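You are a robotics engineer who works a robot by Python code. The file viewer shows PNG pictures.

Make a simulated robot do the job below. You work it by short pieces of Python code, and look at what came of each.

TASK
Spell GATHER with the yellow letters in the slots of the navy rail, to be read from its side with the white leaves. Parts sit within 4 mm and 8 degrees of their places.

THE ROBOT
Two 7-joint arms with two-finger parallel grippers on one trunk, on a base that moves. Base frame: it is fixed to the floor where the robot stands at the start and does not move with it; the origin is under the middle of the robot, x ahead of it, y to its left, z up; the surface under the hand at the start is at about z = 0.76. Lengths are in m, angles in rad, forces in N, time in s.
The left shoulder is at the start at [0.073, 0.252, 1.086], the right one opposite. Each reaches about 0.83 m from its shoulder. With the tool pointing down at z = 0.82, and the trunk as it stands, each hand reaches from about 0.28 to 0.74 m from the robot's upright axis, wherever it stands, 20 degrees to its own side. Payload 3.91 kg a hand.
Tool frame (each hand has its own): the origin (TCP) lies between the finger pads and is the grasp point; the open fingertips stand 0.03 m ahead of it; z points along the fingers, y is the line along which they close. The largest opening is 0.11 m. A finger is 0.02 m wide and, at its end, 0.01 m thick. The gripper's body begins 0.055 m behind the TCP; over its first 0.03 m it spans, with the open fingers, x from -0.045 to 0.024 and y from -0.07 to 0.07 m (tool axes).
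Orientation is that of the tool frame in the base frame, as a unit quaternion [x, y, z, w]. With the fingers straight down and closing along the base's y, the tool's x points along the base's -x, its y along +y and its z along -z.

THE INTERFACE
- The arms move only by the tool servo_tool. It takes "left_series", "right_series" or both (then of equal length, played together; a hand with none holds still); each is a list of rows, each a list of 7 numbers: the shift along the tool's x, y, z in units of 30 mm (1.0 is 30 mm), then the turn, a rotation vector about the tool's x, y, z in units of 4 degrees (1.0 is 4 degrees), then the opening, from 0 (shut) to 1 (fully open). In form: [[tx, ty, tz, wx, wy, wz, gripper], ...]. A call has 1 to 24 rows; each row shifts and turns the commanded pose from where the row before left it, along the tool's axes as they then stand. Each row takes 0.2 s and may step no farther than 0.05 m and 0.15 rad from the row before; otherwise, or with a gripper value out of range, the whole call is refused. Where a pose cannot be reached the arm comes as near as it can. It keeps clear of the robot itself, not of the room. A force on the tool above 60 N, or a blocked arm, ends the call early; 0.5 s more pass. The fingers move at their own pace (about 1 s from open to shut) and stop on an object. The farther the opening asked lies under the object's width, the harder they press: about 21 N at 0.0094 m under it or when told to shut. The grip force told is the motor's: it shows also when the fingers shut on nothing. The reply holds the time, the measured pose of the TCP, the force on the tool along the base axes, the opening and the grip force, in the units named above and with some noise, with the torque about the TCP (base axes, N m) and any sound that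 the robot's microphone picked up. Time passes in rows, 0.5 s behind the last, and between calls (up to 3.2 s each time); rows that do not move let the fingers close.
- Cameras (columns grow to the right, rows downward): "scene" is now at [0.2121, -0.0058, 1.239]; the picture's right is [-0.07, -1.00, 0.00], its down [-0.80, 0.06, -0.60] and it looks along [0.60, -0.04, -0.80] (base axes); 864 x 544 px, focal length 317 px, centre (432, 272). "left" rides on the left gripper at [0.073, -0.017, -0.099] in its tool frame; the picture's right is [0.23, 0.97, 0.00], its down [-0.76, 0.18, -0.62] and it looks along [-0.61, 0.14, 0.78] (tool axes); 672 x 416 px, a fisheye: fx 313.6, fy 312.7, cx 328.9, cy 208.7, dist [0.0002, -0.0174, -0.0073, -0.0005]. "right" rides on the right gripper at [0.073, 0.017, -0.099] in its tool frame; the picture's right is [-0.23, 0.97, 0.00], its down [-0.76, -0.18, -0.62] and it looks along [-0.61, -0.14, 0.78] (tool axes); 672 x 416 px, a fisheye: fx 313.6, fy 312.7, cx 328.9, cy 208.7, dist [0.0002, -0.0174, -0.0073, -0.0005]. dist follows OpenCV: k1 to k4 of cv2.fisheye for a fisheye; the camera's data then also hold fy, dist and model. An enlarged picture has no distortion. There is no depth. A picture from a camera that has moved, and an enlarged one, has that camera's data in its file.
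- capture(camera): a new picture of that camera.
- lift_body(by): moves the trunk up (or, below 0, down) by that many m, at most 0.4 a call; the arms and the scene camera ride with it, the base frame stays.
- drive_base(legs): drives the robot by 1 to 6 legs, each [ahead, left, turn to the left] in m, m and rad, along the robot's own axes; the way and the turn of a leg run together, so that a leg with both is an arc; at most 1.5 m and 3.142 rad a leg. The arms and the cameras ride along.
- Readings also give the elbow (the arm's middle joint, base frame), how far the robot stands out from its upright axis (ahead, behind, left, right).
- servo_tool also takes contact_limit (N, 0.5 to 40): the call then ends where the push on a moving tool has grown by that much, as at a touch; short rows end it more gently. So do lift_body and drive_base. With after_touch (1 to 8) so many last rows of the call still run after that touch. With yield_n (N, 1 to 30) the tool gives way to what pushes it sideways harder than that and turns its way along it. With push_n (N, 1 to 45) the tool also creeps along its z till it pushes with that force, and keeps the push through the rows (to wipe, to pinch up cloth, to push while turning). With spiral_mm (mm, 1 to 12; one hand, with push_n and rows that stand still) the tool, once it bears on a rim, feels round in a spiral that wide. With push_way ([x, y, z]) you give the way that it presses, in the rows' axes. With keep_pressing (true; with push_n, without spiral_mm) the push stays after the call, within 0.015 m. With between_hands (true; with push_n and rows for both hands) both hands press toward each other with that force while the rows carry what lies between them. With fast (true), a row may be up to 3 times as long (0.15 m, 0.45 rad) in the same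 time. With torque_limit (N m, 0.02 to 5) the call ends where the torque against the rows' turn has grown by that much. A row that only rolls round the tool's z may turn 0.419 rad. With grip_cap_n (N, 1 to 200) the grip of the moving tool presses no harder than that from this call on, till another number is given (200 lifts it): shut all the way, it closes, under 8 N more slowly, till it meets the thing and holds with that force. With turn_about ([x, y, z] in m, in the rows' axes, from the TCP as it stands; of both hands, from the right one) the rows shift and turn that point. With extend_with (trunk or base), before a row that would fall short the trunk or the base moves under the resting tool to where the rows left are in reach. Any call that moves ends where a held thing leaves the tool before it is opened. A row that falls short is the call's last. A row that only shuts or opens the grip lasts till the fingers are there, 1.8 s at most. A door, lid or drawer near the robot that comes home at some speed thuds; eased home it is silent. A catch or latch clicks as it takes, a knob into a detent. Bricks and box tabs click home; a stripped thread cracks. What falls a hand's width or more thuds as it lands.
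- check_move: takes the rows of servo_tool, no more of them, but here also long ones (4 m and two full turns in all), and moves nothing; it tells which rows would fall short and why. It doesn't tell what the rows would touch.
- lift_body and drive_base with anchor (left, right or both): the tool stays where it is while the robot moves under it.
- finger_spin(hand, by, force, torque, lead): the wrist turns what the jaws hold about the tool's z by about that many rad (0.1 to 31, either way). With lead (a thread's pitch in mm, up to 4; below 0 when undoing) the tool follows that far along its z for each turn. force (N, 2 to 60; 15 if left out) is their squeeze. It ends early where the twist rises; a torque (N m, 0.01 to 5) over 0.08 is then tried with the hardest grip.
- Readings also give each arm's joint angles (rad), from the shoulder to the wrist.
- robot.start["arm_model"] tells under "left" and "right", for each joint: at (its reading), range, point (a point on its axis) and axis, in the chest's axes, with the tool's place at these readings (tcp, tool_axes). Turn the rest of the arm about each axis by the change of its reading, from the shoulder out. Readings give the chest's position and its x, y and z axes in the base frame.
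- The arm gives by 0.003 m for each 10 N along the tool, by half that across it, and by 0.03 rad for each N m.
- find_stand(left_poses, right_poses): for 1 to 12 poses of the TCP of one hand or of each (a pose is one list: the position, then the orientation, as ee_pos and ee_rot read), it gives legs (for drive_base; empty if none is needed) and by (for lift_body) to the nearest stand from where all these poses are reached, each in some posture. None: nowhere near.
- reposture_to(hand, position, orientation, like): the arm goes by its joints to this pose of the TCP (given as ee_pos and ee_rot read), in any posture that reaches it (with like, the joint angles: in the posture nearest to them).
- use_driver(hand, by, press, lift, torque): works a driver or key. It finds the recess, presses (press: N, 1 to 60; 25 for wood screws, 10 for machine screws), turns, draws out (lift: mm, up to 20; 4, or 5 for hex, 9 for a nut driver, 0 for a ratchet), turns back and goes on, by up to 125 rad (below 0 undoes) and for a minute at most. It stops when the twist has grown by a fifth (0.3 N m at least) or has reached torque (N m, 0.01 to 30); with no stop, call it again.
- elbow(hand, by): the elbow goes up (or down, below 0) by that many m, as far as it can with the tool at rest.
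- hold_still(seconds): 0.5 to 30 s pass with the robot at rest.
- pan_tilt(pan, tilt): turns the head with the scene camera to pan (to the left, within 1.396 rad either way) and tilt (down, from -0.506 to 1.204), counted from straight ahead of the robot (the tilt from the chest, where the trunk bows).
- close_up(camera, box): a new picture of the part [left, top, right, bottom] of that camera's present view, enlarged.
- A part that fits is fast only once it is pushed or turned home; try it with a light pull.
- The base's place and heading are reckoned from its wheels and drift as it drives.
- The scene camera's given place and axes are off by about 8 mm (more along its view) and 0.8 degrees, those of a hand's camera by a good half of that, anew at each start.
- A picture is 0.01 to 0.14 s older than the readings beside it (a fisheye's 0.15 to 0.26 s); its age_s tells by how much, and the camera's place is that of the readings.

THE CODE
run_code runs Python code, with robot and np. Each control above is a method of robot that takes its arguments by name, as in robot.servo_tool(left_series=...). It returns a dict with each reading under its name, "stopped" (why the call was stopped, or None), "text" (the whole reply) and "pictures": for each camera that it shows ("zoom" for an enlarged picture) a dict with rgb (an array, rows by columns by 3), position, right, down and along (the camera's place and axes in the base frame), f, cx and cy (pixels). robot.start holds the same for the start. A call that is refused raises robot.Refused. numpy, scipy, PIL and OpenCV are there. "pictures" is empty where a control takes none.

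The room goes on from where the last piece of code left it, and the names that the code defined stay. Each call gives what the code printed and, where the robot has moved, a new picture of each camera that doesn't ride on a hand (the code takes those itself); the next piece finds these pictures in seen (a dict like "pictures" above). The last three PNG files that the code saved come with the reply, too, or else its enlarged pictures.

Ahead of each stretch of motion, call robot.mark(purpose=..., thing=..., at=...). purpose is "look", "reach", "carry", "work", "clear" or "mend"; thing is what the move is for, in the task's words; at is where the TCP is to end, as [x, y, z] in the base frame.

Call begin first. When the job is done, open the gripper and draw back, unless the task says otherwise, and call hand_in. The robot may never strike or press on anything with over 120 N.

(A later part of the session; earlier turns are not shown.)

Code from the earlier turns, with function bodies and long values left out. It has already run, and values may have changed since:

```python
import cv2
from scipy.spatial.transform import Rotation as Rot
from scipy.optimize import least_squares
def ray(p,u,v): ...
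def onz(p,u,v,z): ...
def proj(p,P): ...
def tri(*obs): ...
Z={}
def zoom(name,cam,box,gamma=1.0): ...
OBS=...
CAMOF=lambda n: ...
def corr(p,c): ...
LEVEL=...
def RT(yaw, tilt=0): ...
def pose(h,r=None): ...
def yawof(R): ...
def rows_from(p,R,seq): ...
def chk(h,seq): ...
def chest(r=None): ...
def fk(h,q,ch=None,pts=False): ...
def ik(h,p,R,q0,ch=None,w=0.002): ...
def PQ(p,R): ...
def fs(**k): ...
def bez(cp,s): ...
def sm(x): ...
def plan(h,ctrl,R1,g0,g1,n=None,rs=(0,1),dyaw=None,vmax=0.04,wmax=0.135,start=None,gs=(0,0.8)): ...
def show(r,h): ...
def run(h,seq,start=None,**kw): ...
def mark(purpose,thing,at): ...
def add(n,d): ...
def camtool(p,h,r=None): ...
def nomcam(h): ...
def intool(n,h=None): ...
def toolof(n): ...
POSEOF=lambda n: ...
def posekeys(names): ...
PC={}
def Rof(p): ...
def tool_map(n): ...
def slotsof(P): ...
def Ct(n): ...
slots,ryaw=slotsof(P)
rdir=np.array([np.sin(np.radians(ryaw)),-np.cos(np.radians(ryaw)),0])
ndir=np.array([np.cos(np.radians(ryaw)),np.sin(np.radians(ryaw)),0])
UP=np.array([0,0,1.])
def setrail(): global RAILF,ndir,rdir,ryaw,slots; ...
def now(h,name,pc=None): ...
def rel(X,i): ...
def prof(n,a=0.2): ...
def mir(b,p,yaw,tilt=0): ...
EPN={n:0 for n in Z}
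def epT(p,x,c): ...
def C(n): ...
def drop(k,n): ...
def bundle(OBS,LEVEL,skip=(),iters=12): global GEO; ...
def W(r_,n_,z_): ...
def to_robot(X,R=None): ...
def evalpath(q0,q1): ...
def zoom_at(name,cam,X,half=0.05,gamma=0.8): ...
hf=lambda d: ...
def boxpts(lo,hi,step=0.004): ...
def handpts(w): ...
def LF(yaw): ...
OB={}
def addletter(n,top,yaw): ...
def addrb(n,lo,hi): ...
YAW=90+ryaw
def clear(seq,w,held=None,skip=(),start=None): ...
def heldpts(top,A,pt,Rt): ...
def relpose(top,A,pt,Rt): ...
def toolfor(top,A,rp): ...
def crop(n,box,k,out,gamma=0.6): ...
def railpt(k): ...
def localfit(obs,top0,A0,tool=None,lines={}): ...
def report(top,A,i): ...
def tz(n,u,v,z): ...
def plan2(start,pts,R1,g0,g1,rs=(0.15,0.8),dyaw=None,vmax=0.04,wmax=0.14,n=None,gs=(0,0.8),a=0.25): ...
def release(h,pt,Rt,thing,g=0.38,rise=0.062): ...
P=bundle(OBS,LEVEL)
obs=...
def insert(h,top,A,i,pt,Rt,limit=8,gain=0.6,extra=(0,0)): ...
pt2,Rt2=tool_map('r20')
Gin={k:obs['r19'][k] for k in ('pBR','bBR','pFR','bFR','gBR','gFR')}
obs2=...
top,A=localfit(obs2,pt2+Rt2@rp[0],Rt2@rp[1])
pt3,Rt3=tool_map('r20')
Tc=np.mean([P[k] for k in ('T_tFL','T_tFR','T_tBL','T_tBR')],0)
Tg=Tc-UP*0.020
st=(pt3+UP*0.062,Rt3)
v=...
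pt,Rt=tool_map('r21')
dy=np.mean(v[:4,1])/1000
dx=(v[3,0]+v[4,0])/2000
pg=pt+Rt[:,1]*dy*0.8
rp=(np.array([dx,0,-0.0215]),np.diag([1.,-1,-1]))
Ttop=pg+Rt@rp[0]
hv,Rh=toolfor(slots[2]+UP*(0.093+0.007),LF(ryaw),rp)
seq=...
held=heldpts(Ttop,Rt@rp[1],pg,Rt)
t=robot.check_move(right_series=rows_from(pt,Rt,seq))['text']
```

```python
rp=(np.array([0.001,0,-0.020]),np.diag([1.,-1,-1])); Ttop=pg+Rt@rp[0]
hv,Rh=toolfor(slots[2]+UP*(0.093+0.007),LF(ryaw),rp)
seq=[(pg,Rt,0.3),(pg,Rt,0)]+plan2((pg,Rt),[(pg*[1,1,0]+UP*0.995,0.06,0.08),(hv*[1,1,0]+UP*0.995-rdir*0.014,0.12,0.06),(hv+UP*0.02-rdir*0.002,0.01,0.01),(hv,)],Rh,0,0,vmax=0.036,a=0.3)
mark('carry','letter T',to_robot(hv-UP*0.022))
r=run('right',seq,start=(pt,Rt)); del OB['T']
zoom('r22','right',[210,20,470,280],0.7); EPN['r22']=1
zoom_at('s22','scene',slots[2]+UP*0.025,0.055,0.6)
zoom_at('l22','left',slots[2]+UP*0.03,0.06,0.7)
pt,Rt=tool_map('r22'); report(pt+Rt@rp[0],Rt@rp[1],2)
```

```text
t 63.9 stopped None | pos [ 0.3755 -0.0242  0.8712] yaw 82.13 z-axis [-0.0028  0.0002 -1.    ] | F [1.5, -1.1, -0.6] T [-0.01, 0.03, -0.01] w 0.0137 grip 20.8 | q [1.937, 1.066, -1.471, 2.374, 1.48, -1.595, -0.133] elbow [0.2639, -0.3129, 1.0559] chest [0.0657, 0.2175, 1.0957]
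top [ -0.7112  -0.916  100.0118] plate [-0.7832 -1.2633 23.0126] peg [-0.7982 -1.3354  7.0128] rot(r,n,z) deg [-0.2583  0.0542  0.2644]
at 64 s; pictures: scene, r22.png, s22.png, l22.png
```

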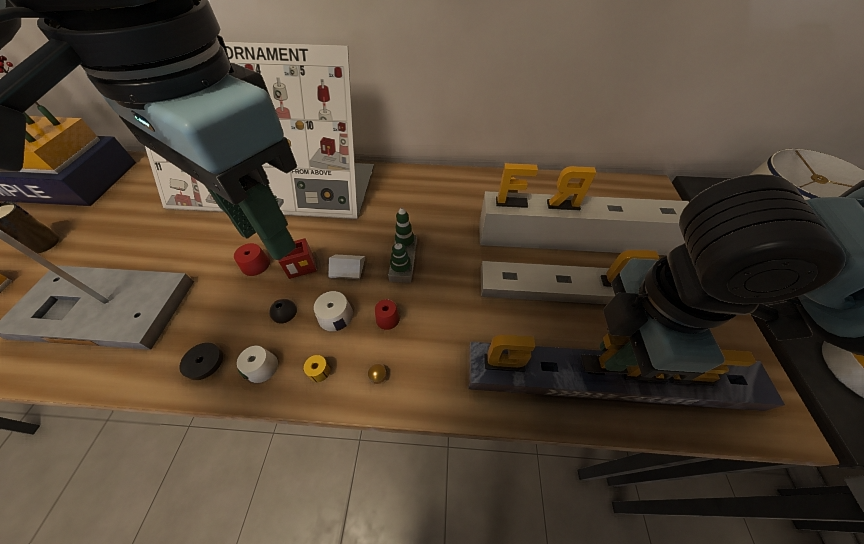

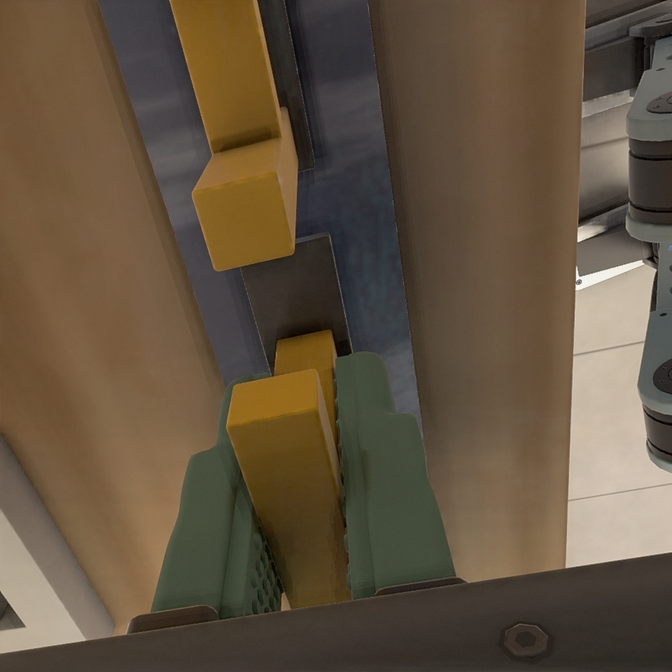

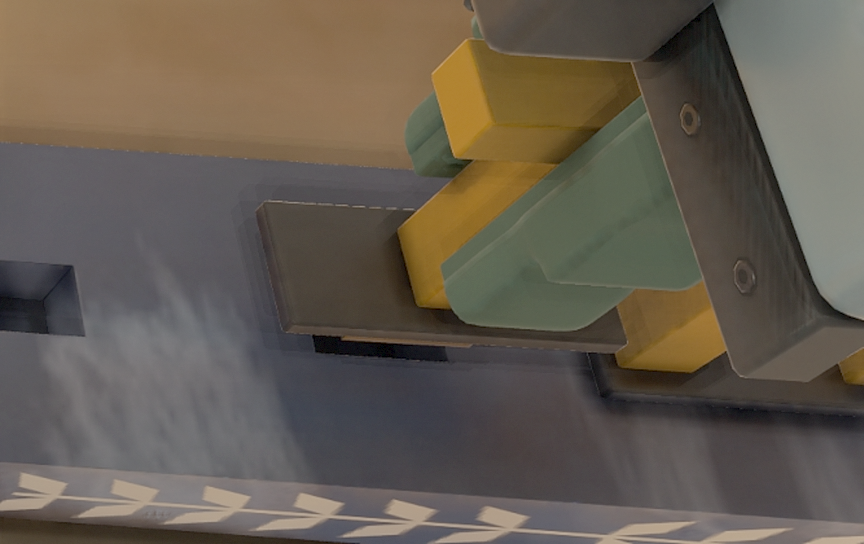

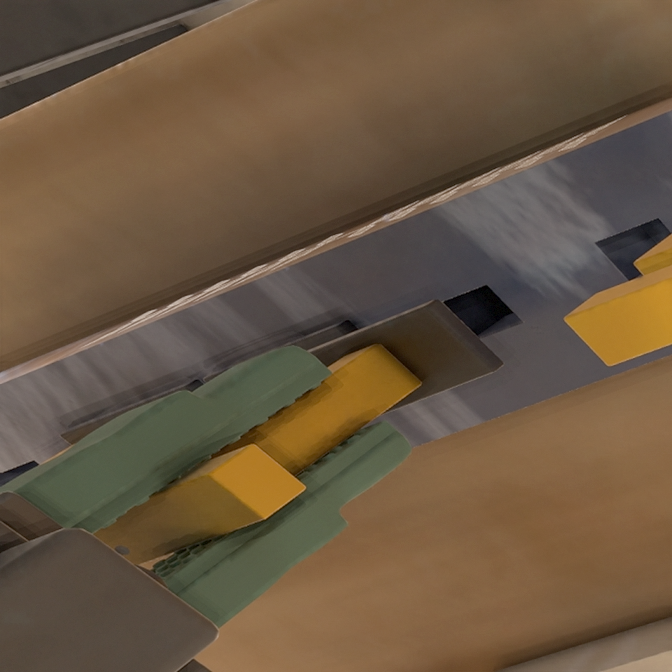

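```python
obs={'r22':{'pFR':(331,236),'bFR':(329,233),'tBR':(227,428),'tFR':(317,409)},
 's22':{'s1BR':(73,265),'s1FR':(84,336),'s2FL':(314,352),'s2FR':(448,361),'pBL':(267,201),'bBL':(256,209),'bFL':(283,332),'pFL':(293,324),'pFR':(628,345),'bFR':(615,353),'tBL':(470,39),'tFL':(493,124)},
 'l22':{'s2FL':(488,286),'s2BL':(521,321),'s1FR':(596,242),'s1FL':(659,218),'bFL':(437,299),'pFL':(428,304),'bBL':(503,364),'pBL':(493,371),'tFL':(210,477),'tBL':(266,519)}}
top,A=localfit(obs,pt+Rt@rp[0],Rt@rp[1],lines={'r22':[(29.8,98,0),(-29.8,366,0),(-29.8,423,450)],'l22':[(29.8,412,447),(29.8,608,378)],'s22':[(29.8,0,142),(29.8,400,168)]})
report(top,A,2); pt,Rt=tool_map('r22'); print(relpose(top,A,pt,Rt))
crop('s22',(240,180,660,390),3,'c2.png')
```

```text
r22 pFR [-0.3 -0.6];   r22 bFR [ 1.4 -2.4];   r22 tBR [ 1.2 -0.1];   r22 tFR [0.4 1.8];  line r22 -0.19;  line r22 -0.33;  line r22 -0.07;
   cam shift [ 0.0011  0.0031 -0.0025  0.001  -0.001  -0.0021]
   s22 s1BR [-0.   2.1];   s22 s1FR [0.5 0.6];   s22 s2FL [-2.1  0.5];   s22 s2FR [-4.5  0.7];   s22 pBL [-2.4 -0.1];   s22 bBL [0.6 0.1];   s22 bFL [ 0.6 -1.7];   s22 pFL [-1.  -1.2];   s22 pFR [ 1.  -0.7];   s22 bFR [ 3.2 -1.2];   s22 tBL [ 1.1 -1.4];   s22 tFL [ 2.4 -2.6];  line s22 0.53;  line s22 0.67;
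   cam shift [-0.0003 -0.0038 -0.005  -0.0048 -0.0035  0.001 ]
   l22 s2FL [-3.6  1.1];   l22 s2BL [0.1 3.3];   l22 s1FR [-3.3  3.2];   l22 s1FL [-1.8  2.3];   l22 bFL [ 1.6 -3.5];   l22 pFL [ 0.9 -1.9];   l22 bBL [ 2.9 -3.4];   l22 pBL [ 4.  -3.5];   l22 tFL [-1.3 -1.9];   l22 tBL [-1.5 -0.1];  line l22 -0.62;  line l22 -0.15;
   cam shift [-0.0018 -0.0035 -0.0003 -0.0026  0.0011 -0.0008]
top [ -1.4402  -2.0335 105.7979] plate [-1.3332 -2.6299 28.8003] peg [-1.311  -2.7538 12.8008] rot(r,n,z) deg [-0.444  -0.0785  0.3016]
(array([ 0.0013,  0.0003, -0.0219]), array([[ 1.    ,  0.0003, -0.0008],
       [ 0.0003, -1.    , -0.0051],
       [-0.0008,  0.0051, -1.    ]]))
at 64 s; pictures: c2.png
```

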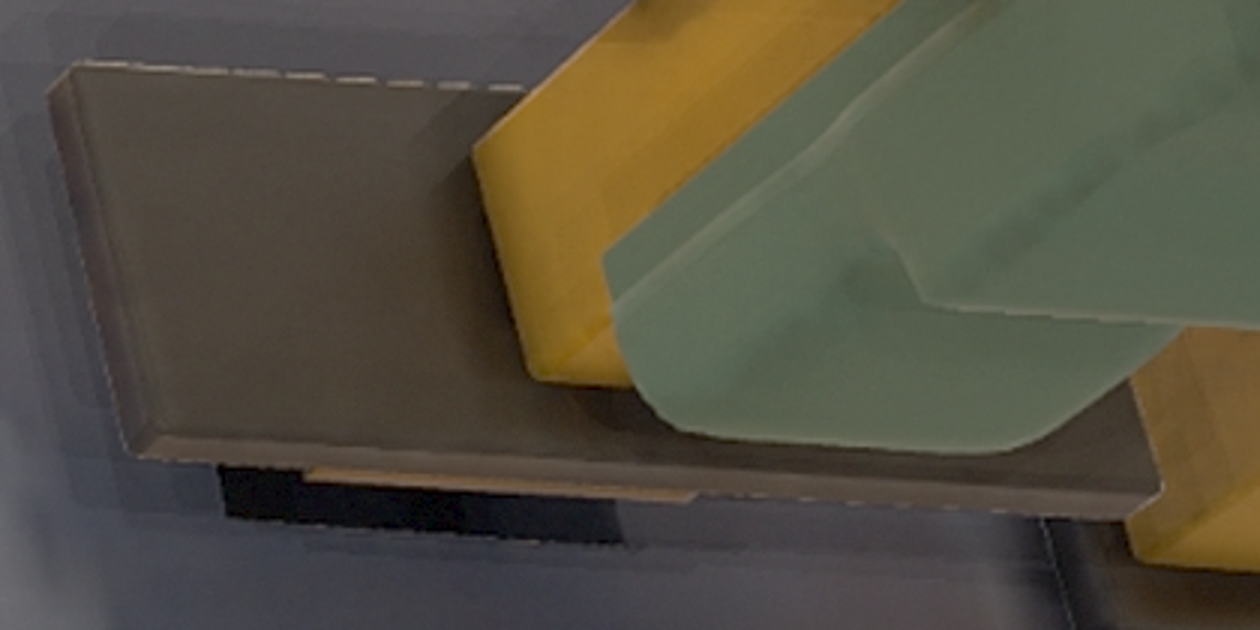

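```python
zoom('r23','right',[210,20,470,280],0.7); EPN['r23']=1
zoom_at('s23','scene',slots[2]+UP*0.025,0.055,0.6)
zoom_at('l23','left',slots[2]+UP*0.03,0.06,0.7)
for c_,bx in (('r',(0,200,100,400)),('s',(180,360,240,480)),('l',(280,400,400,540))):
    a_=Z[c_+'22']['rgb'].astype(float).mean(2)[bx[0]:bx[1],bx[2]:bx[3]];b_=Z[c_+'23']['rgb'].astype(float).mean(2)[bx[0]:bx[1],bx[2]:bx[3]]
    print(c_,cv2.phaseCorrelate(a_,b_),Z[c_+'22']['position'],Z[c_+'23']['position'],Z[c_+'22']['cx'],Z[c_+'23']['cx'],Z[c_+'23']['f'])
obs['s22'].update({'pBL':(264.5,200.5),'bBL':(255.7,210),'bFL':(283.5,332),'pFL':(294,325),'pFR':(628,344.5),'bFR':(615,353),'s2FL':(315,352),'s2FR':(448,361.5)})
LN={'r22':[(29.8,98,0),(-29.8,366,0),(-29.8,423,450)]}
for use in (('r22','s22'),('s22','l22'),('r22','s22','l22')):
    for n in obs: PC[n]=np.zeros(6)
    pt,Rt=tool_map('r22')
    top,A=localfit({n:obs[n] for n in use},pt+Rt@rp[0],Rt@rp[1],lines=LN); report(top,A,2)
crop('l22',(400,260,560,400),5,'c1.png')
```

```text
r ((0.02212544189393384, 0.0044779837894992625), 0.9607706142628877) [ 0.3496 -0.0938  0.9705] [ 0.3496 -0.0938  0.9705] 302.3 302.3 652.8
s ((-0.018623243692516667, 0.023421693532100107), 0.9540601933396905) [0.2209 0.2111 1.2385] [0.2209 0.2111 1.2385] -898.1 -898.1 2463.9
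l ((0.007319111756487473, 0.01399668638849505), 0.9765037374734749) [0.3733 0.3789 1.1499] [0.3733 0.3789 1.1499] 1660.7 1660.7 1338.2
   r22 pFR [-2.3  0.6];   r22 bFR [-0.6 -1.2];   r22 tBR [ 2.  -0.9];   r22 tFR [-0.5  1.1];  line r22 -0.33;  line r22 0.14;  line r22 0.29;
   cam shift [ 0.0003  0.0006 -0.002   0.0005  0.0001 -0.0021]
   s22 s1BR [0.6 0.8];   s22 s1FR [ 1.4 -0.2];   s22 s2FL [-0.7 -0.3];   s22 s2FR [-1.2 -0.6];   s22 pBL [-0.9  1.9];   s22 bBL [-0.   0.6];   s22 bFL [-0.5 -0.1];   s22 pFL [-2.6 -0.7];   s22 pFR [-0.1  0.6];   s22 bFR [ 2.1 -0.4];   s22 tBL [ 0.1 -0.1];   s22 tFL [ 1.6 -1.4];
   cam shift [-0.0004 -0.0007 -0.0016 -0.0008 -0.0008  0.0004]
top [ -0.5643  -1.3942 102.133 ] plate [-0.3202 -1.7735 25.1343] peg [-0.2695 -1.8523  9.1346] rot(r,n,z) deg [-0.2828 -0.1807  0.3614]
   s22 s1BR [0.8 3. ];   s22 s1FR [1.4 1.4];   s22 s2FL [-2.5  1.3];   s22 s2FR [-4.2  1. ];   s22 pBL [-0.4  0.8];   s22 bBL [ 0.5 -0.6];   s22 bFL [-0.3 -1. ];   s22 pFL [-2.4 -1.6];   s22 pFR [1.5 0.2];   s22 bFR [ 3.7 -0.8];   s22 tBL [-0. -1.];   s22 tFL [ 1.2 -2. ];
   cam shift [-0.0017 -0.0032 -0.0051 -0.0033 -0.0014  0.0002]
   l22 s2FL [-2.1  2. ];   l22 s2BL [1.6 4. ];   l22 s1FR [-2.1  3.8];   l22 s1FL [-0.8  2.7];   l22 bFL [ 1.1 -3. ];   l22 pFL [ 0.4 -1.4];   l22 bBL [ 2.5 -2.7];   l22 pBL [ 3.6 -2.9];   l22 tFL [-1.8 -1.9];   l22 tBL [-1.9  0.1];
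   cam shift [-0.0017 -0.0027 -0.0008 -0.0027  0.0006  0.0019]
top [ -2.5611  -2.6888 107.0945] plate [-2.1161 -3.0963 30.0968] peg [-2.0237 -3.181  14.0973] rot(r,n,z) deg [-0.304  -0.3304  0.2619]
   r22 pFR [-0.4 -0.7];   r22 bFR [ 1.2 -2.5];   r22 tBR [1.1 0.1];   r22 tFR [0.3 1.8];  line r22 -0.12;  line r22 -0.33;  line r22 -0.06;
   cam shift [ 0.0011  0.0034 -0.0025  0.0011 -0.0009 -0.0019]
   s22 s1BR [0.4 3.1];   s22 s1FR [0.9 1.6];   s22 s2FL [-2.9  1.5];   s22 s2FR [-4.3  1.2];   s22 pBL [-0.3  1.2];   s22 bBL [ 0.5 -0.1];   s22 bFL [ 0.2 -0.9];   s22 pFL [-1.9 -1.5];   s22 pFR [ 0.7 -0.4];   s22 bFR [ 2.8 -1.4];   s22 tBL [ 0.7 -1.1];   s22 tFL [ 2.3 -2.4];
   cam shift [-0.0007 -0.0033 -0.0054 -0.0033 -0.0032  0.0007]
   l22 s2FL [-3.   1.8];   l22 s2BL [0.7 3.9];   l22 s1FR [-2.8  3.6];   l22 s1FL [-1.5  2.5];   l22 bFL [ 1.6 -3. ];   l22 pFL [ 0.9 -1.4];   l22 bBL [ 3.2 -2.9];   l22 pBL [ 4.3 -3. ];   l22 tFL [-1.6 -1.4];   l22 tBL [-1.6  0.4];
   cam shift [-0.0018 -0.0026  0.0001 -0.0016  0.0002  0.0012]
top [ -1.6352  -2.0562 106.0641] plate [-1.5353 -2.6483 29.0665] peg [-1.5145 -2.7713 13.067 ] rot(r,n,z) deg [-0.4409 -0.0726  0.4627]
at 64 s; pictures: s23.png, l23.png, c1.png
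```

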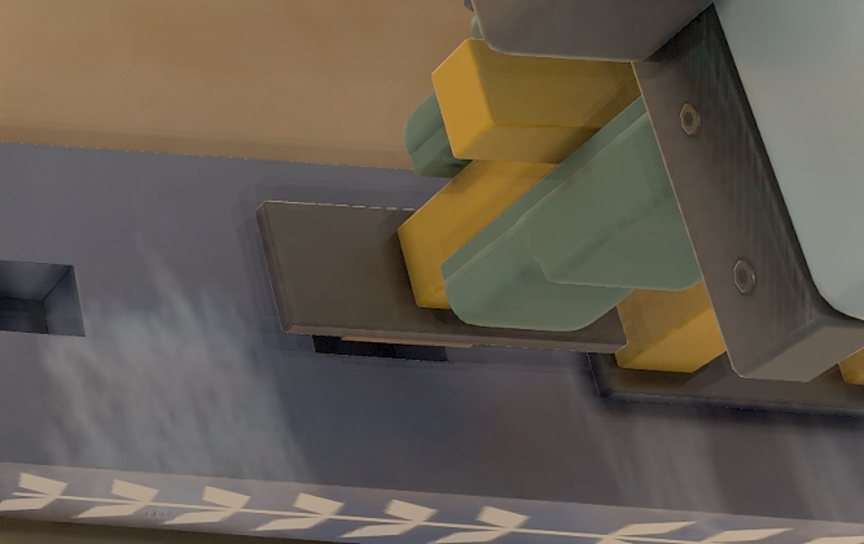

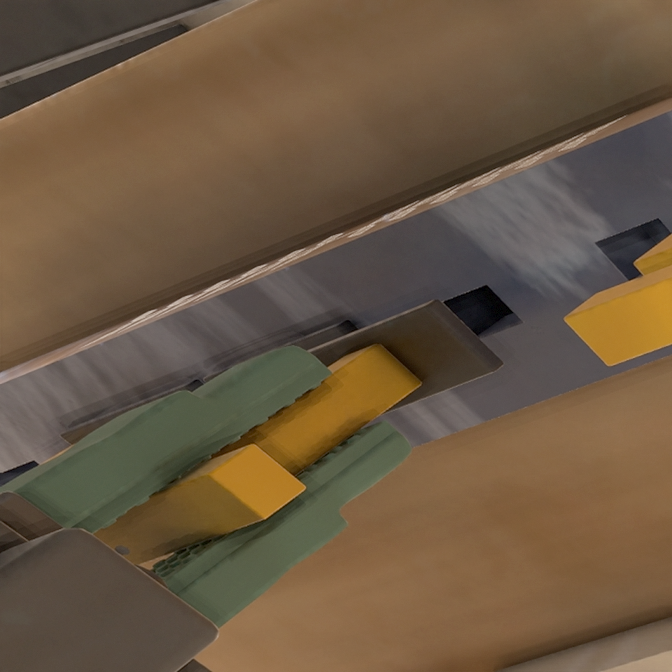

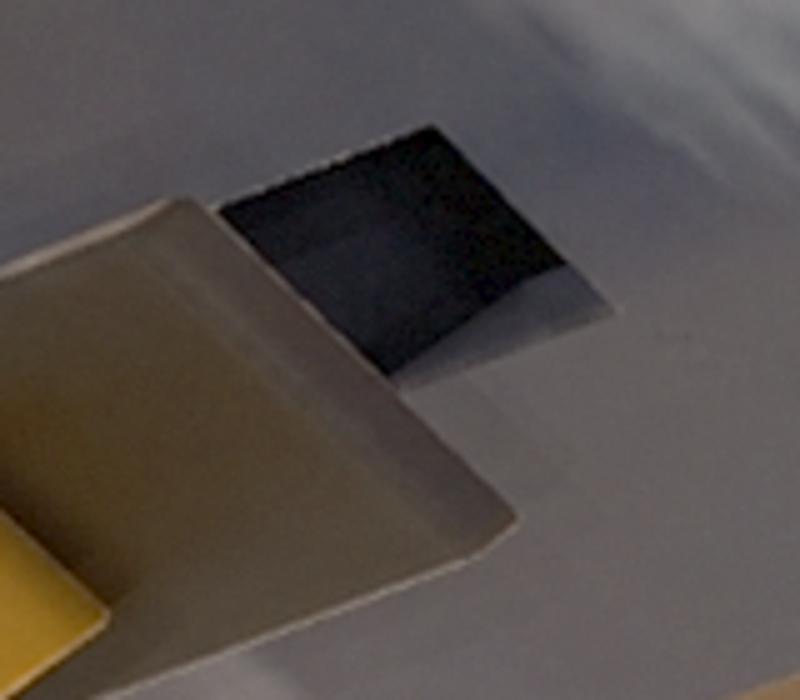

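```python
EPN['s10_H']=0
add('s10_H',{'s2BL':(58,263),'s2BR':(165,270),'s2FR':(162,332),'s2FL':(54,324),'s4BL':(656,309),'s4BR':(767,317),'s4FR':(774,380),'s4FL':(662,372),
 'HLBL':(331,142),'HLBR':(400,146),'HLFR':(402,218),'HLFL':(330,212),'HRBL':(545,157),'HRBR':(612,161),'HRFR':(620,235),'HRFL':(549,230)})
add('r11_E',{'HLFL':(310,25),'HLFR':(249,31),'HLBR':(246,111),'HLBL':(307,105),'HRFR':(70,51),'HRFL':(129,44),'HRBL':(131,123),'HRBR':(73,129)})
add('s14',{'HLBR':(107,86),'HLFR':(138,173),'HRBL':(287,98),'HRBR':(373,104),'HRFR':(412,191),'HRFL':(323,185),'s4FL':(259.7,365.7),'s4FR':(399,375.3),'s5FL':(646,393),'s5FR':(788,403),'s5BR':(748,325)})
LEVEL.append(['HLBL','HLBR','HLFR','HLFL','HRBL','HRBR','HRFR','HRFL'])
P=bundle(OBS,LEVEL); setrail()
print([np.round(rel(P[k],3),1).tolist() for k in LEVEL[-1]])
obs['r22'].update({'HLBR':(192,192),'HLFR':(280,172),'HLFL':(294,254),'HLBL':(214,271)})
obs['l22'].update({'s2FL':(486.5,285),'s2BL':(523.5,322.5),'bFL':(436,299.5),'bBL':(503.5,363.5),'pBL':(494,371.5)})
for use in (('r22','l22'),('r22','s22','l22'),('r22','s22')):
    for n in obs: PC[n]=np.zeros(6)
    pt,Rt=tool_map('r22')
    top,A=localfit({n:obs[n] for n in use},pt+Rt@rp[0],Rt@rp[1],lines=LN); report(top,A,2)
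```

```text
{'scene': array([-0.0061, -0.0099,  0.0174, -0.0076,  0.0015, -0.004 ]), 'left': array([-0.002 , -0.0021, -0.0012, -0.0009, -0.0037,  0.0096]), 'right': array([-0.0012,  0.0023, -0.0046,  0.005 , -0.0021, -0.0084])} [ 0.0094  0.0011  0.0299  0.0228  0.0464  0.0255 -0.064 ] {0: array([0., 0., 0.]), 1: array([ 0.0012,  0.0023, -0.0037])} cost 147.14222668266126 4
('left', array([0.3596, 0.2169, 1.025 ])) [ 0.0012  0.0007 -0.0016 -0.0003 -0.0002  0.0011]
('left', array([0.3941, 0.2216, 0.8412])) [-0.0003  0.0005 -0.0007  0.0001 -0.      0.0002]
('left', array([ 0.3929, -0.0367,  0.9856])) [ 0.0001  0.0004 -0.0002  0.0006  0.0017  0.001 ]
('left', array([0.4213, 0.054 , 1.2171])) [-0.0004 -0.0005  0.0002 -0.0003 -0.0006 -0.0001]
('right', array([ 0.3624, -0.1162,  1.2043])) [-0.0015 -0.0008  0.001  -0.0001 -0.0026 -0.0008]
('right', array([ 0.4023, -0.0634,  1.0637])) [-0.0005 -0.0008 -0.0004  0.0004  0.0005  0.0011]
('right', array([ 0.4024, -0.0657,  0.932 ])) [ 0.0007  0.002   0.0008 -0.0002  0.0008 -0.0006]
('right', array([ 0.5993, -0.3031,  1.0002])) [-0.0005  0.0004 -0.0004  0.0007  0.0006 -0.0006]
('right', array([ 0.3548, -0.3349,  1.2051])) [-0.0006 -0.0018  0.0009 -0.0006  0.0001 -0.0016]
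('scene', array([ 0.2125, -0.0057,  1.2375])) [ 0.0001 -0.0002 -0.0001 -0.      0.0002 -0.0002]
('scene', array([0.2211, 0.2113, 1.2375])) [-0.0002  0.0001 -0.0001  0.0004 -0.0001  0.0008]
('scene', array([0.2213, 0.2111, 1.2371])) [-0.0001  0.0001  0.0001  0.0002 -0.0003  0.0004]
('scene', array([0.2207, 0.2112, 1.2396])) [ 0.      0.0002 -0.     -0.0001 -0.0002 -0.0001]
('scene', array([ 0.2119, -0.0058,  1.2395])) [ 0.0001 -0.0003  0.0003 -0.0004  0.0003 -0.0005]
('scene', array([ 0.2122, -0.0058,  1.2386])) [ 0.      0.0001 -0.     -0.0003  0.0001 -0.0001]
('scene', array([ 0.2121, -0.0058,  1.239 ])) [ 0.     -0.0002 -0.0002  0.      0.0001 -0.0004]
  big railFR r_low [3.6303 0.2018]
  big h_u1 l3_H [ 4.1022 -0.9642]
  big G_pFR s_TG [0.2046 3.834 ]
  big G_pFR r18 [-2.6159  2.3979]
[[-25.6, 6.1, 76.9], [-12.5, 6.2, 76.9], [-12.8, -7.5, 76.8], [-25.7, -7.4, 77.0], [13.7, 6.2, 77.0], [26.3, 6.2, 77.0], [26.3, -7.5, 76.9], [13.6, -7.5, 77.0]]
   r22 pFR [-0.8 -0.6];   r22 bFR [ 0.9 -2.3];   r22 tBR [-0.3 -0.2];   r22 tFR [-0.2  1.8];   r22 HLBR [-0.1 -0.9];   r22 HLFR [-3.5 -0.1];   r22 HLFL [1. 1.];   r22 HLBL [2.9 0.8];  line r22 0.13;  line r22 -0.08;  line r22 0.11;
   cam shift [ 0.0001  0.0028 -0.0032  0.0014  0.0013 -0.0002]
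   l22 s2FL [0.7 0.1];   l22 s2BL [ 0.  -0.5];   l22 s1FR [-1.3  1.2];   l22 s1FL [-0.3  0.3];   l22 bFL [ 1.8 -1.2];   l22 pFL [0.1 0.9];   l22 bBL [ 0.9 -0.5];   l22 pBL [ 1.5 -1.7];   l22 tFL [-1.  -0.1];   l22 tBL [-1.8  1.3];
   cam shift [ 0.0002 -0.0005 -0.003  -0.0001  0.0005  0.0013]
top [ -0.0142  -1.361  106.9313] plate [-0.1556 -2.0667 29.9346] peg [-0.185  -2.2134 13.9353] rot(r,n,z) deg [-0.5251  0.1055  0.062 ]
   r22 pFR [-0.6  0.3];   r22 bFR [ 1.  -1.5];   r22 tBR [ 2.  -0.1];   r22 tFR [0.3 1.6];   r22 HLBR [-1.  -1.3];   r22 HLFR [-4.3 -0.4];   r22 HLFL [0.2 0.7];   r22 HLBL [2.1 0.6];  line r22 0.12;  line r22 -0.09;  line r22 0.06;
   cam shift [ 0.0003  0.0028 -0.0032  0.0007  0.0007 -0.0011]
   s22 s1BR [-0.2  2.9];   s22 s1FR [0.3 1.3];   s22 s2FL [-3.5  1.4];   s22 s2FR [-4.9  1.3];   s22 pBL [0.1 1.6];   s22 bBL [1.  0.3];   s22 bFL [ 0.8 -0.7];   s22 pFL [-1.3 -1.4];   s22 pFR [ 0.5 -0.7];   s22 bFR [ 2.7 -1.6];   s22 tBL [ 0.8 -1.1];   s22 tFL [ 2.5 -2.6];
   cam shift [-0.0004 -0.0034 -0.0056 -0.0031 -0.0038  0.0009]
   l22 s2FL [-2.   2.8];   l22 s2BL [-2.3  2.5];   l22 s1FR [-3.1  3.6];   l22 s1FL [-1.5  2.5];   l22 bFL [ 2.9 -3.5];   l22 pFL [ 1.2 -1.4];   l22 bBL [ 3.1 -2.4];   l22 pBL [ 3.8 -3.5];   l22 tFL [-1.3 -1. ];   l22 tBL [-1.2  0.8];
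   cam shift [-0.0021 -0.0026  0.0012 -0.001  -0.0003  0.001 ]
top [ -1.013   -1.6629 105.3005] plate [-0.9845 -2.356  28.3036] peg [-0.9786 -2.5    12.3043] rot(r,n,z) deg [-0.5159 -0.0185  0.6026]
   r22 pFR [-1.5 -0.4];   r22 bFR [ 0.1 -2.2];   r22 tBR [ 2.4 -0.9];   r22 tFR [0.3 0.7];   r22 HLBR [-1.5 -0.9];   r22 HLFR [-3.9 -0.2];   r22 HLFL [0.7 1.8];   r22 HLBL [1.8 1.7];  line r22 -0.01;  line r22 0.15;  line r22 0.21;
   cam shift [ 0.0002  0.0022 -0.0021  0.0012  0.0011 -0.0017]
   s22 s1BR [1.3 1.3];   s22 s1FR [1.9 0.2];   s22 s2FL [-0.6  0.5];   s22 s2FR [-1.3  0.5];   s22 pBL [-1.5  1.9];   s22 bBL [-0.7  0.6];   s22 bFL [-0.6  0.1];   s22 pFL [-2.7 -0.5];   s22 pFR [ 0.1 -0.3];   s22 bFR [ 2.2 -1.2];   s22 tBL [-0.1 -0.8];   s22 tFL [ 1.8 -1.9];
   cam shift [-0.0009 -0.0016 -0.0021 -0.0024 -0.001  -0.0006]
top [ -1.3249  -1.5432 103.5703] plate [-1.0686 -2.063  26.5725] peg [-1.0153 -2.1711 10.5729] rot(r,n,z) deg [-0.3879 -0.1885  0.6609]
at 64 s; pictures: none, as the robot has not moved
```

```python
pt,Rt=tool_map('r22')
A2=Rot.from_rotvec(UP*np.radians(-0.3)).as_matrix()@A
r,rp=insert('right',top,A2,2,pt,Rt,gain=0.7,extra=(-0.0001,0))
zoom('r24','right',[210,20,470,280],0.7); EPN['r24']=1; PC['r24']=PC['r22']
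zoom_at('s24','scene',slots[2]+UP*0.025,0.055,0.6); PC['s24']=PC['s22']
zoom_at('l24','left',slots[2]+UP*0.03,0.06,0.7)
pt2,Rt2=tool_map('r24'); report(pt2+Rt2@rp[0],Rt2@rp[1],2)
```

```text
t 66.4 stopped stopped in row 10 (right hand): the force on the tool changed by as much as was asked; the commanded pose now lies on the row's line, as far along as the tool got | pos [ 0.3785 -0.0247  0.8467] yaw 82.13 z-axis [-0.0013  0.0015 -1.    ] | F [-0.6, -0.6, 0.6] T [-0.01, -0.02, -0.04] w 0.0137 grip 21.0 | q [1.881, 1.063, -1.499, 2.356, 1.407, -1.559, -0.143] elbow [0.266, -0.3114, 1.0447] chest [0.0655, 0.2176, 1.0957]
top [-0.664   0.6754 78.7007] plate [-0.5129  0.3221  1.7017] peg [ -0.4815   0.2487 -14.2981] rot(r,n,z) deg [-0.2631 -0.1119  0.2587]
at 66 s; pictures: scene, r24.png, s24.png, l24.png
```

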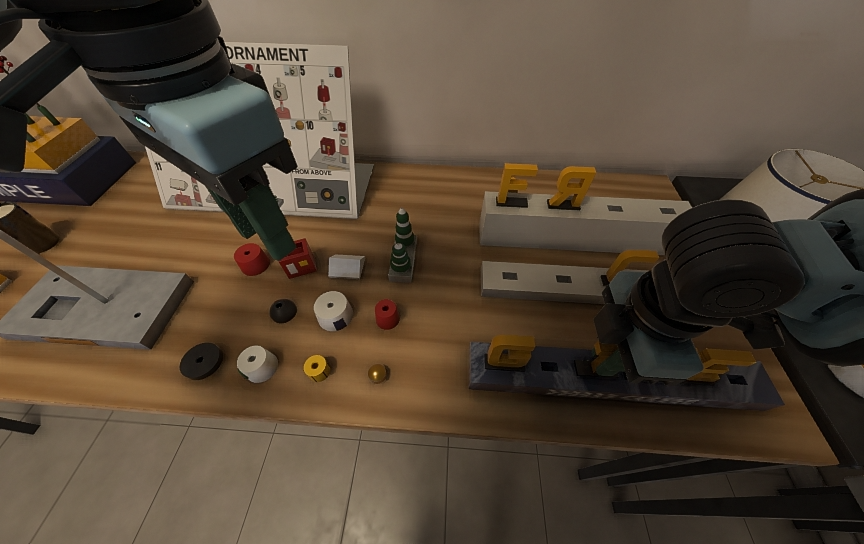

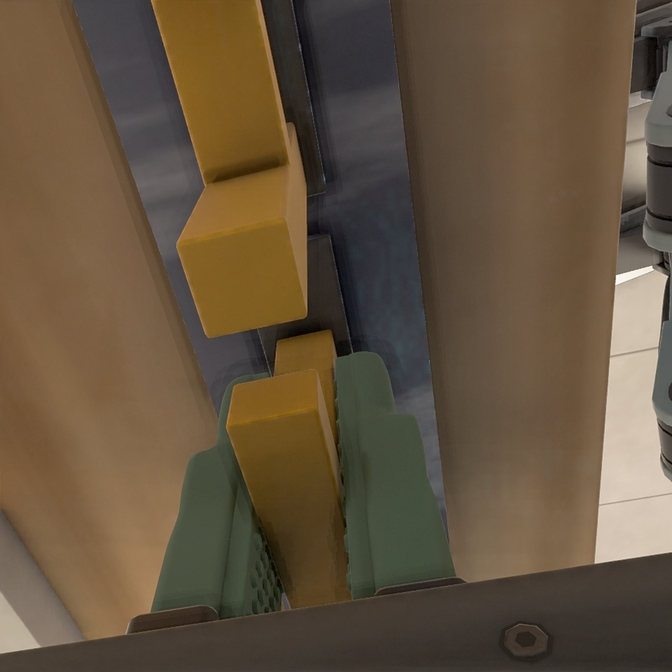

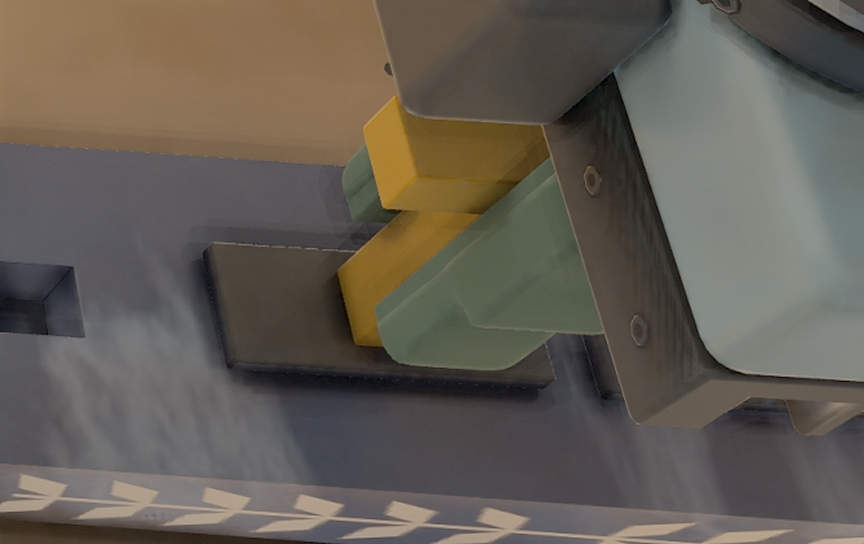

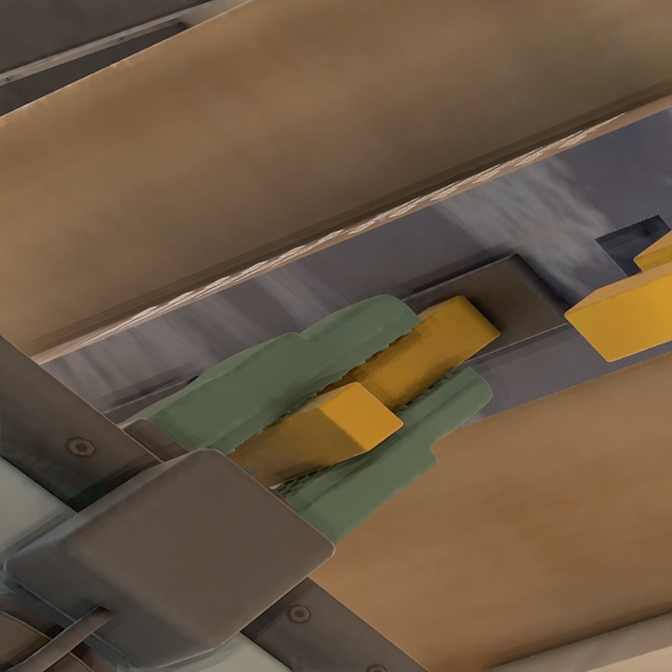

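```python
pt3,Rt3=pt2,Rt2
addletter('T',slots[2]+UP*0.077,ryaw)
Rc=(P['R_pFR']+P['R_pFL'])/2; Rc=Rc+ndir*((P['R_tFR']+P['R_tBR'])/2-Rc)@ndir*0 if False else Rc+ndir*(((P['R_tFR']+P['R_tBR'])/2-Rc)@ndir); Rc[2]=P['R_tFR'][2]; print(rel(Rc,0)); Rg_=Rc-UP*0.020
st=(pt3+UP*0.062,Rt3)
seq=plan2(st,[(st[0]*[1,1,0]+UP*0.975+ndir*0.02,0.055,0.10),(Rg_*[1,1,0]+UP*1.01,0.10,0.05),(Rg_,)],RT(90+ryaw),0.38,0.38)
print(len(seq),clear(seq,0.042,start=st))
t=robot.check_move(right_series=rows_from(pt3,Rt3,[(*st,0.38)]+seq))['text']; print(t)
if 'every row' in t:
    release('right',pt3,Rt3,'letter T')
    mark('reach','letter R',to_robot(Rg_))
    r=run('right',seq,start=st)
    zoom('r25','right',[210,20,470,280],0.7); EPN['r25']=1
    zoom_at('s25','scene',Rc-UP*0.04,0.07,0.65)
```

```text
[114.0689 279.528  130.0171]
13 {'tall': (27, 12), 'H': (36, 0), 'R': (14, 10), 'T': (21, 0)}
every row is in reach
t 68.3 stopped None | pos [ 0.3769 -0.0246  0.9095] yaw 82.13 z-axis [-0.0028  0.0002 -1.    ] | F [-0.3, 0.8, 0.4] T [-0.02, -0.02, 0.01] w 0.0419 grip 0.0 | q [1.99, 1.063, -1.389, 2.37, 1.59, -1.667, -0.131] elbow [0.2678, -0.3132, 1.07] chest [0.0656, 0.2174, 1.0957]
t 71.3 stopped None | pos [ 0.6546 -0.0531  0.9002] yaw 81.56 z-axis [ 0.0002  0.0028 -1.    ] | F [0.0, 0.4, 0.3] T [0.04, -0.02, 0.01] w 0.0419 grip 0.0 | q [2.049, 0.564, -1.426, 1.126, 1.478, -1.648, -0.871] elbow [0.3785, -0.1867, 1.0684] chest [0.0648, 0.2172, 1.0949]
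at 71 s; pictures: scene, r25.png, s25.png
```

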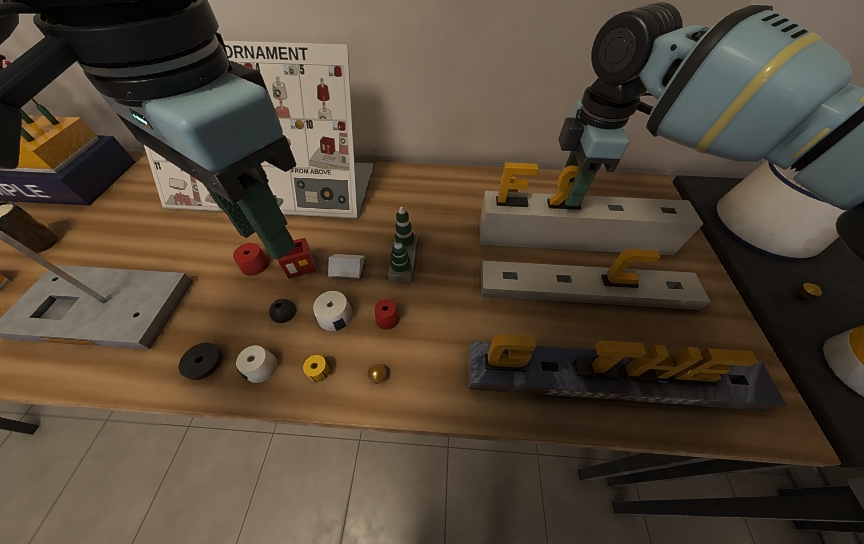

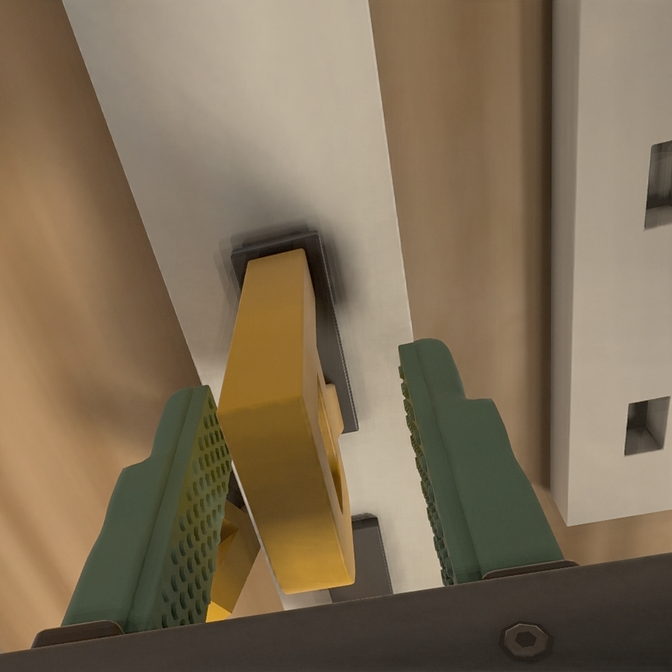

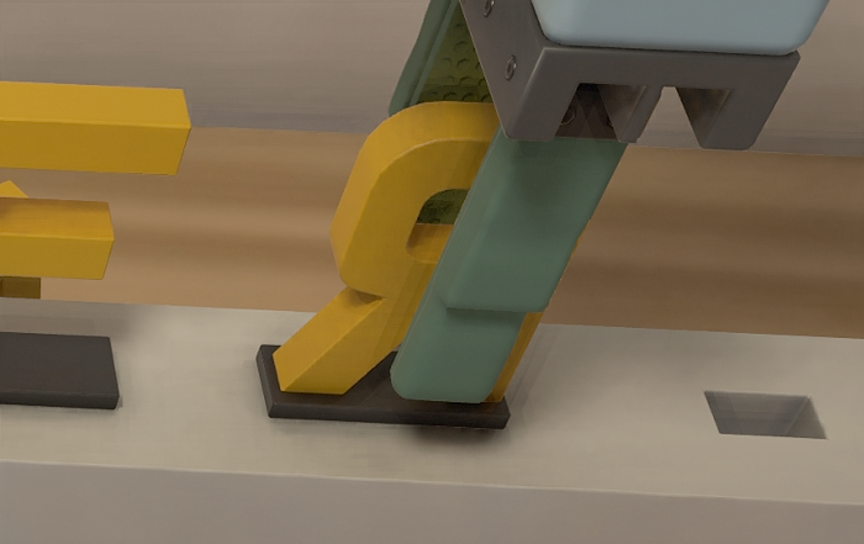

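```python
v=np.array([tz('r25',*p_) for p_ in [(217,414,-.0205),(303,396,-.0205),(231,254,.0528),(320,233,.0528),(357,430,.0528)]]); print(np.round(v,1))
pt,Rt=tool_map('r25'); print(1000*Rt.T@(Rc-pt))
dy=np.mean(v[:4,1])/1000; dx=(v[3,0]+v[4,0])/2000; print(dx,dy)
pg=pt+Rt[:,1]*dy*0.8
rp=(np.array([0.001,0,-0.0205]),np.diag([-1.,1,-1])); Rtop=pg+Rt@rp[0]
hv,Rh=toolfor(slots[5]+UP*(0.093+0.007),LF(ryaw),rp); print(yawof(Rh))
seqA=[(pg,Rt,0.3),(pg,Rt,0)]+[(pg+UP*z_,Rt,0) for z_ in (0.004,0.015,0.032,0.048)]
st=seqA[-1][:2]
seq=plan2(st,[(pg*[1,1,0]+UP*0.995-ndir*0.02,0.05,0.06),(hv*[1,1,0]+UP*0.995+rdir*0.016,0.10,0.06),(hv+UP*0.02+rdir*0.003,0.01,0.01),(hv,)],Rh,0,0,n=24,a=0.12,rs=(0,1),dyaw=-180)
rw=np.array(rows_from(*st,seq)); print(np.linalg.norm(rw[:,3:6],axis=1).max()*np.radians(4))
held=heldpts(Rtop,Rt@rp[1],pg,Rt)
print(len(seq),clear(seq,0.014,held,skip=('R',)),[np.round(1000*RAILF@(s_[0]-hv),1).tolist() for s_ in seq[-7:]])
t=robot.check_move(right_series=rows_from(pt,Rt,seq))['text']; print(t)
```

```text
[[ 28.7  -7.7 -20.5]
 [ 28.9   5.3 -20.5]
 [ 29.8 -12.3  52.8]
 [ 29.9   9.1  52.8]
 [-24.5   8.3  52.8]]
[ -1.2193  -1.3814 -19.8077]
0.0026768954375359045 -0.0013895991525393091
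-98.43902664658368
0.14621919338700487
24 {'rail': (7, 23), 'tall': (37, 0), 'F': (40, 0), 'E': (10, 23)} [[4.0, 10.5, 100.6], [9.1, 1.8, 81.3], [7.9, -0.0, 59.6], [5.2, 0.0, 37.7], [2.7, -0.0, 18.3], [0.8, -0.0, 5.4], [0.0, 0.0, 0.0]]
every row is in reach
at 71 s; pictures: scene
```

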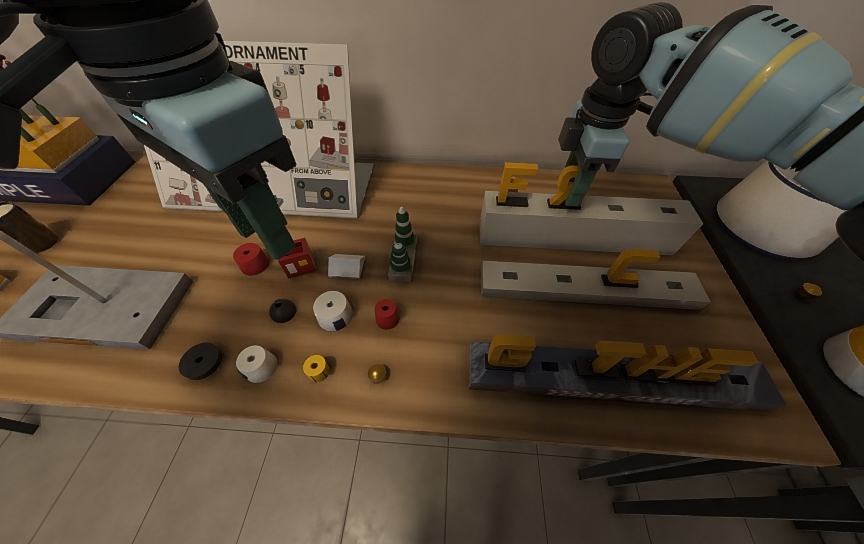

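```python
mark('carry','letter R',to_robot(hv-UP*0.022))
r=run('right',seqA,start=(pt,Rt))
if r['stopped'] is None and 0.011<r['right_width']<0.016:
    r=run('right',seq,start=st); del OB['R']
zoom('r26','right',[210,20,470,280],0.7); EPN['r26']=1
zoom_at('s26','scene',slots[5]+UP*0.025,0.05,0.55)
pt,Rt=tool_map('r26'); report(pt+Rt@rp[0],Rt@rp[1],5)
```

```text
t 73.2 stopped None | pos [ 0.6572 -0.0518  0.9485] yaw 81.65 z-axis [ 0.0002  0.0028 -1.    ] | F [0.0, -0.3, -1.2] T [-0.03, 0.01, -0.02] w 0.0137 grip 21.0 | q [2.112, 0.548, -1.407, 1.096, 1.501, -1.719, -0.881] elbow [0.3829, -0.181, 1.0943] chest [0.0637, 0.218, 1.0982]
t 78.2 stopped None | pos [ 0.3508 -0.2151  0.8685] yaw -98.19 z-axis [-0.0062 -0.0081 -0.9999] | F [0.5, 0.2, -2.0] T [-0.02, 0.01, -0.02] w 0.0137 grip 21.2 | q [1.888, 1.649, -1.449, 2.272, 1.515, -1.491, 2.34] elbow [0.0871, -0.3708, 1.0853] chest [0.0661, 0.2177, 1.0933]
top [-4.2802  1.7418 96.7349] plate [-3.5462  1.5362 19.7387] peg [-3.3937  1.4934  3.7395] rot(r,n,z) deg [-0.1533 -0.5461  0.0543]
at 78 s; pictures: scene, r26.png, s26.png
```

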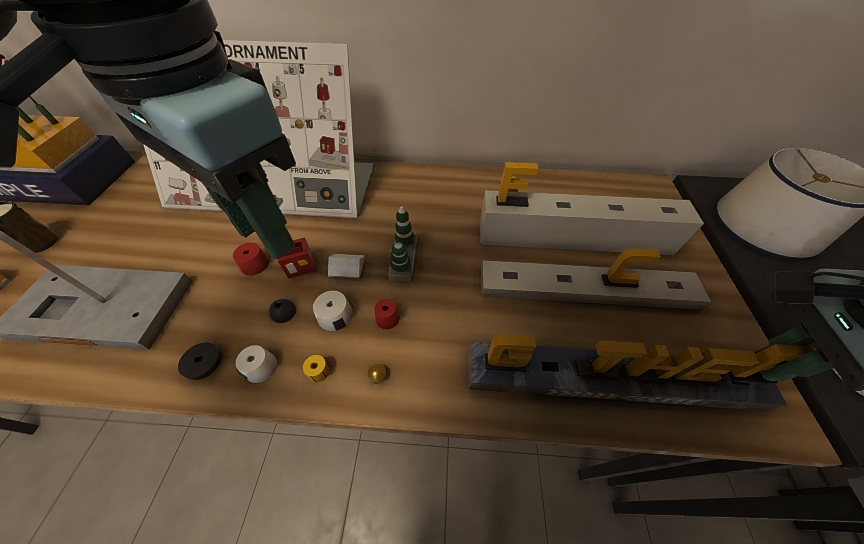

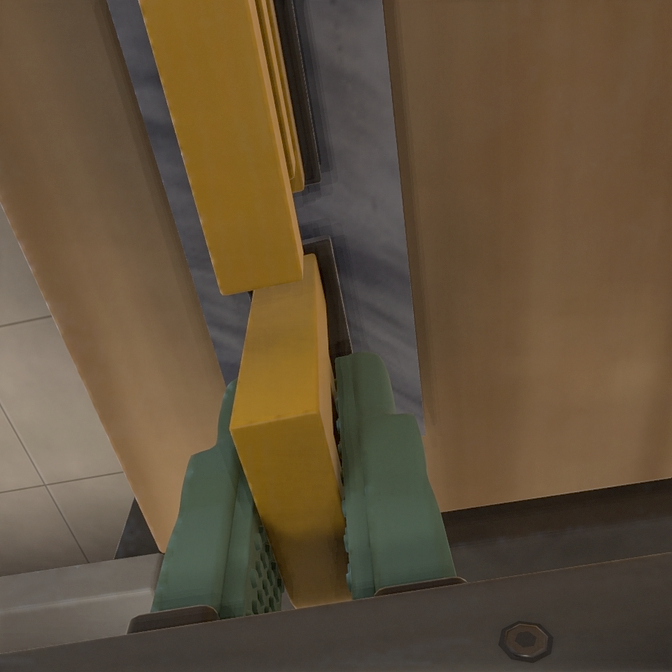

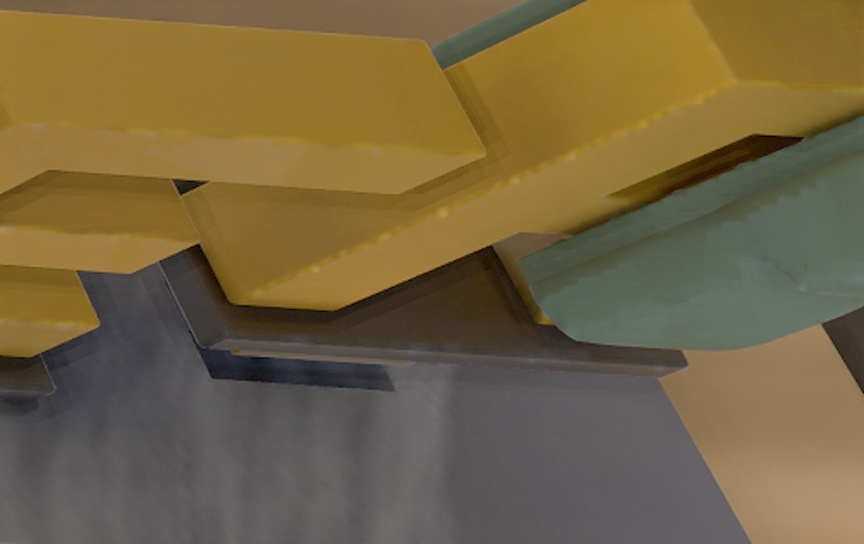

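```python
obs={'s26':{'s5FL':(212,378),'s5FR':(393,391),'bFL':(200,346),'pFL':(225,337),'bFR':(663,376),'pFR':(689,366),'tFL':(737,81)}}
PC['s26']=np.zeros(6);PC['r26']=np.zeros(6)
pt,Rt=tool_map('r26')
# align the scene picture on the slot alone
def align(n,d):
    f=lambda x:np.r_[np.concatenate([(proj(corr(C(n),x),railpt(k))[0]-uv)/1.5 for k,uv in d.items()]),x/[.001,.001,.001,.001,.001,.001]]
    PC[n]=PC.get(n,0)+least_squares(f,np.zeros(6),x_scale=.001).x
align('s26',{'s5FL':(212,378),'s5FR':(393,391)}); print(PC['s26'])
zt_=slots[4][2]+0.077
P['ERB']=onz(C('s26'),425,40,zt_);P['ERF']=onz(C('s26'),487,155,zt_); print(rel(P['ERB'],4),rel(P['ERF'],4))
obs['r26']={'tFL':(231,431),'tBL':(318,414),'pBL':(331,241),'bBL':(330,237),'ERF':(221,295),'ERB':(303,277)}
obs['s26'].update({'ERB':(425,40),'ERF':(487,155)})
top,A=localfit(obs,pt+Rt@rp[0],Rt@rp[1],lines={'r26':[(29.8,383,0),(29.8,424,430),(-29.8,112,0)]})
report(top,A,5); pt,Rt=tool_map('r26'); print(relpose(top,A,pt,Rt))
crop('s26',(180,300,480,420),4,'c2.png');crop('r26',(60,0,460,300),3,'c1.png',0.8)
```

```text
[-0.0003  0.0001 -0.0002 -0.0001  0.0001  0.0001]
[25.3584  6.245  77.    ] [25.1081 -7.3817 77.    ]
   s26 s5FL [-2.5 -1.5];   s26 s5FR [ 0.4 -1.7];   s26 bFL [2.8 0.4];   s26 pFL [0. 0.];   s26 bFR [0.4 0.5];   s26 pFR [0.1 1.3];   s26 tFL [5.3 2.6];   s26 ERB [-3.4 -0.5];   s26 ERF [-3.6 -1.5];
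   cam shift [-0.0026 -0.0001 -0.003   0.0024  0.0003  0.0007]
   r26 tFL [ 2.7 -6.1];   r26 tBL [ 2.7 -4.8];   r26 pBL [ 3.  -3.4];   r26 bBL [ 3.7 -4.2];   r26 ERF [-2.5  6.4];   r26 ERB [-3.   8.9];  line r26 0.65;  line r26 -1.31;  line r26 1.94;
   cam shift [-0.0016  0.0027  0.0002  0.0012  0.0041 -0.0113]
top [-1.5395  0.4959 97.0379] plate [-0.9863  0.7213 20.0403] peg [-0.8714  0.7682  4.0407] rot(r,n,z) deg [ 0.1675 -0.4118  0.0815]
(array([ 0.    ,  0.0003, -0.0194]), array([[-0.9999, -0.0109, -0.0002],
       [-0.0109,  0.9999, -0.0091],
       [ 0.0003, -0.0091, -1.    ]]))
at 78 s; pictures: c2.png, c1.png
```

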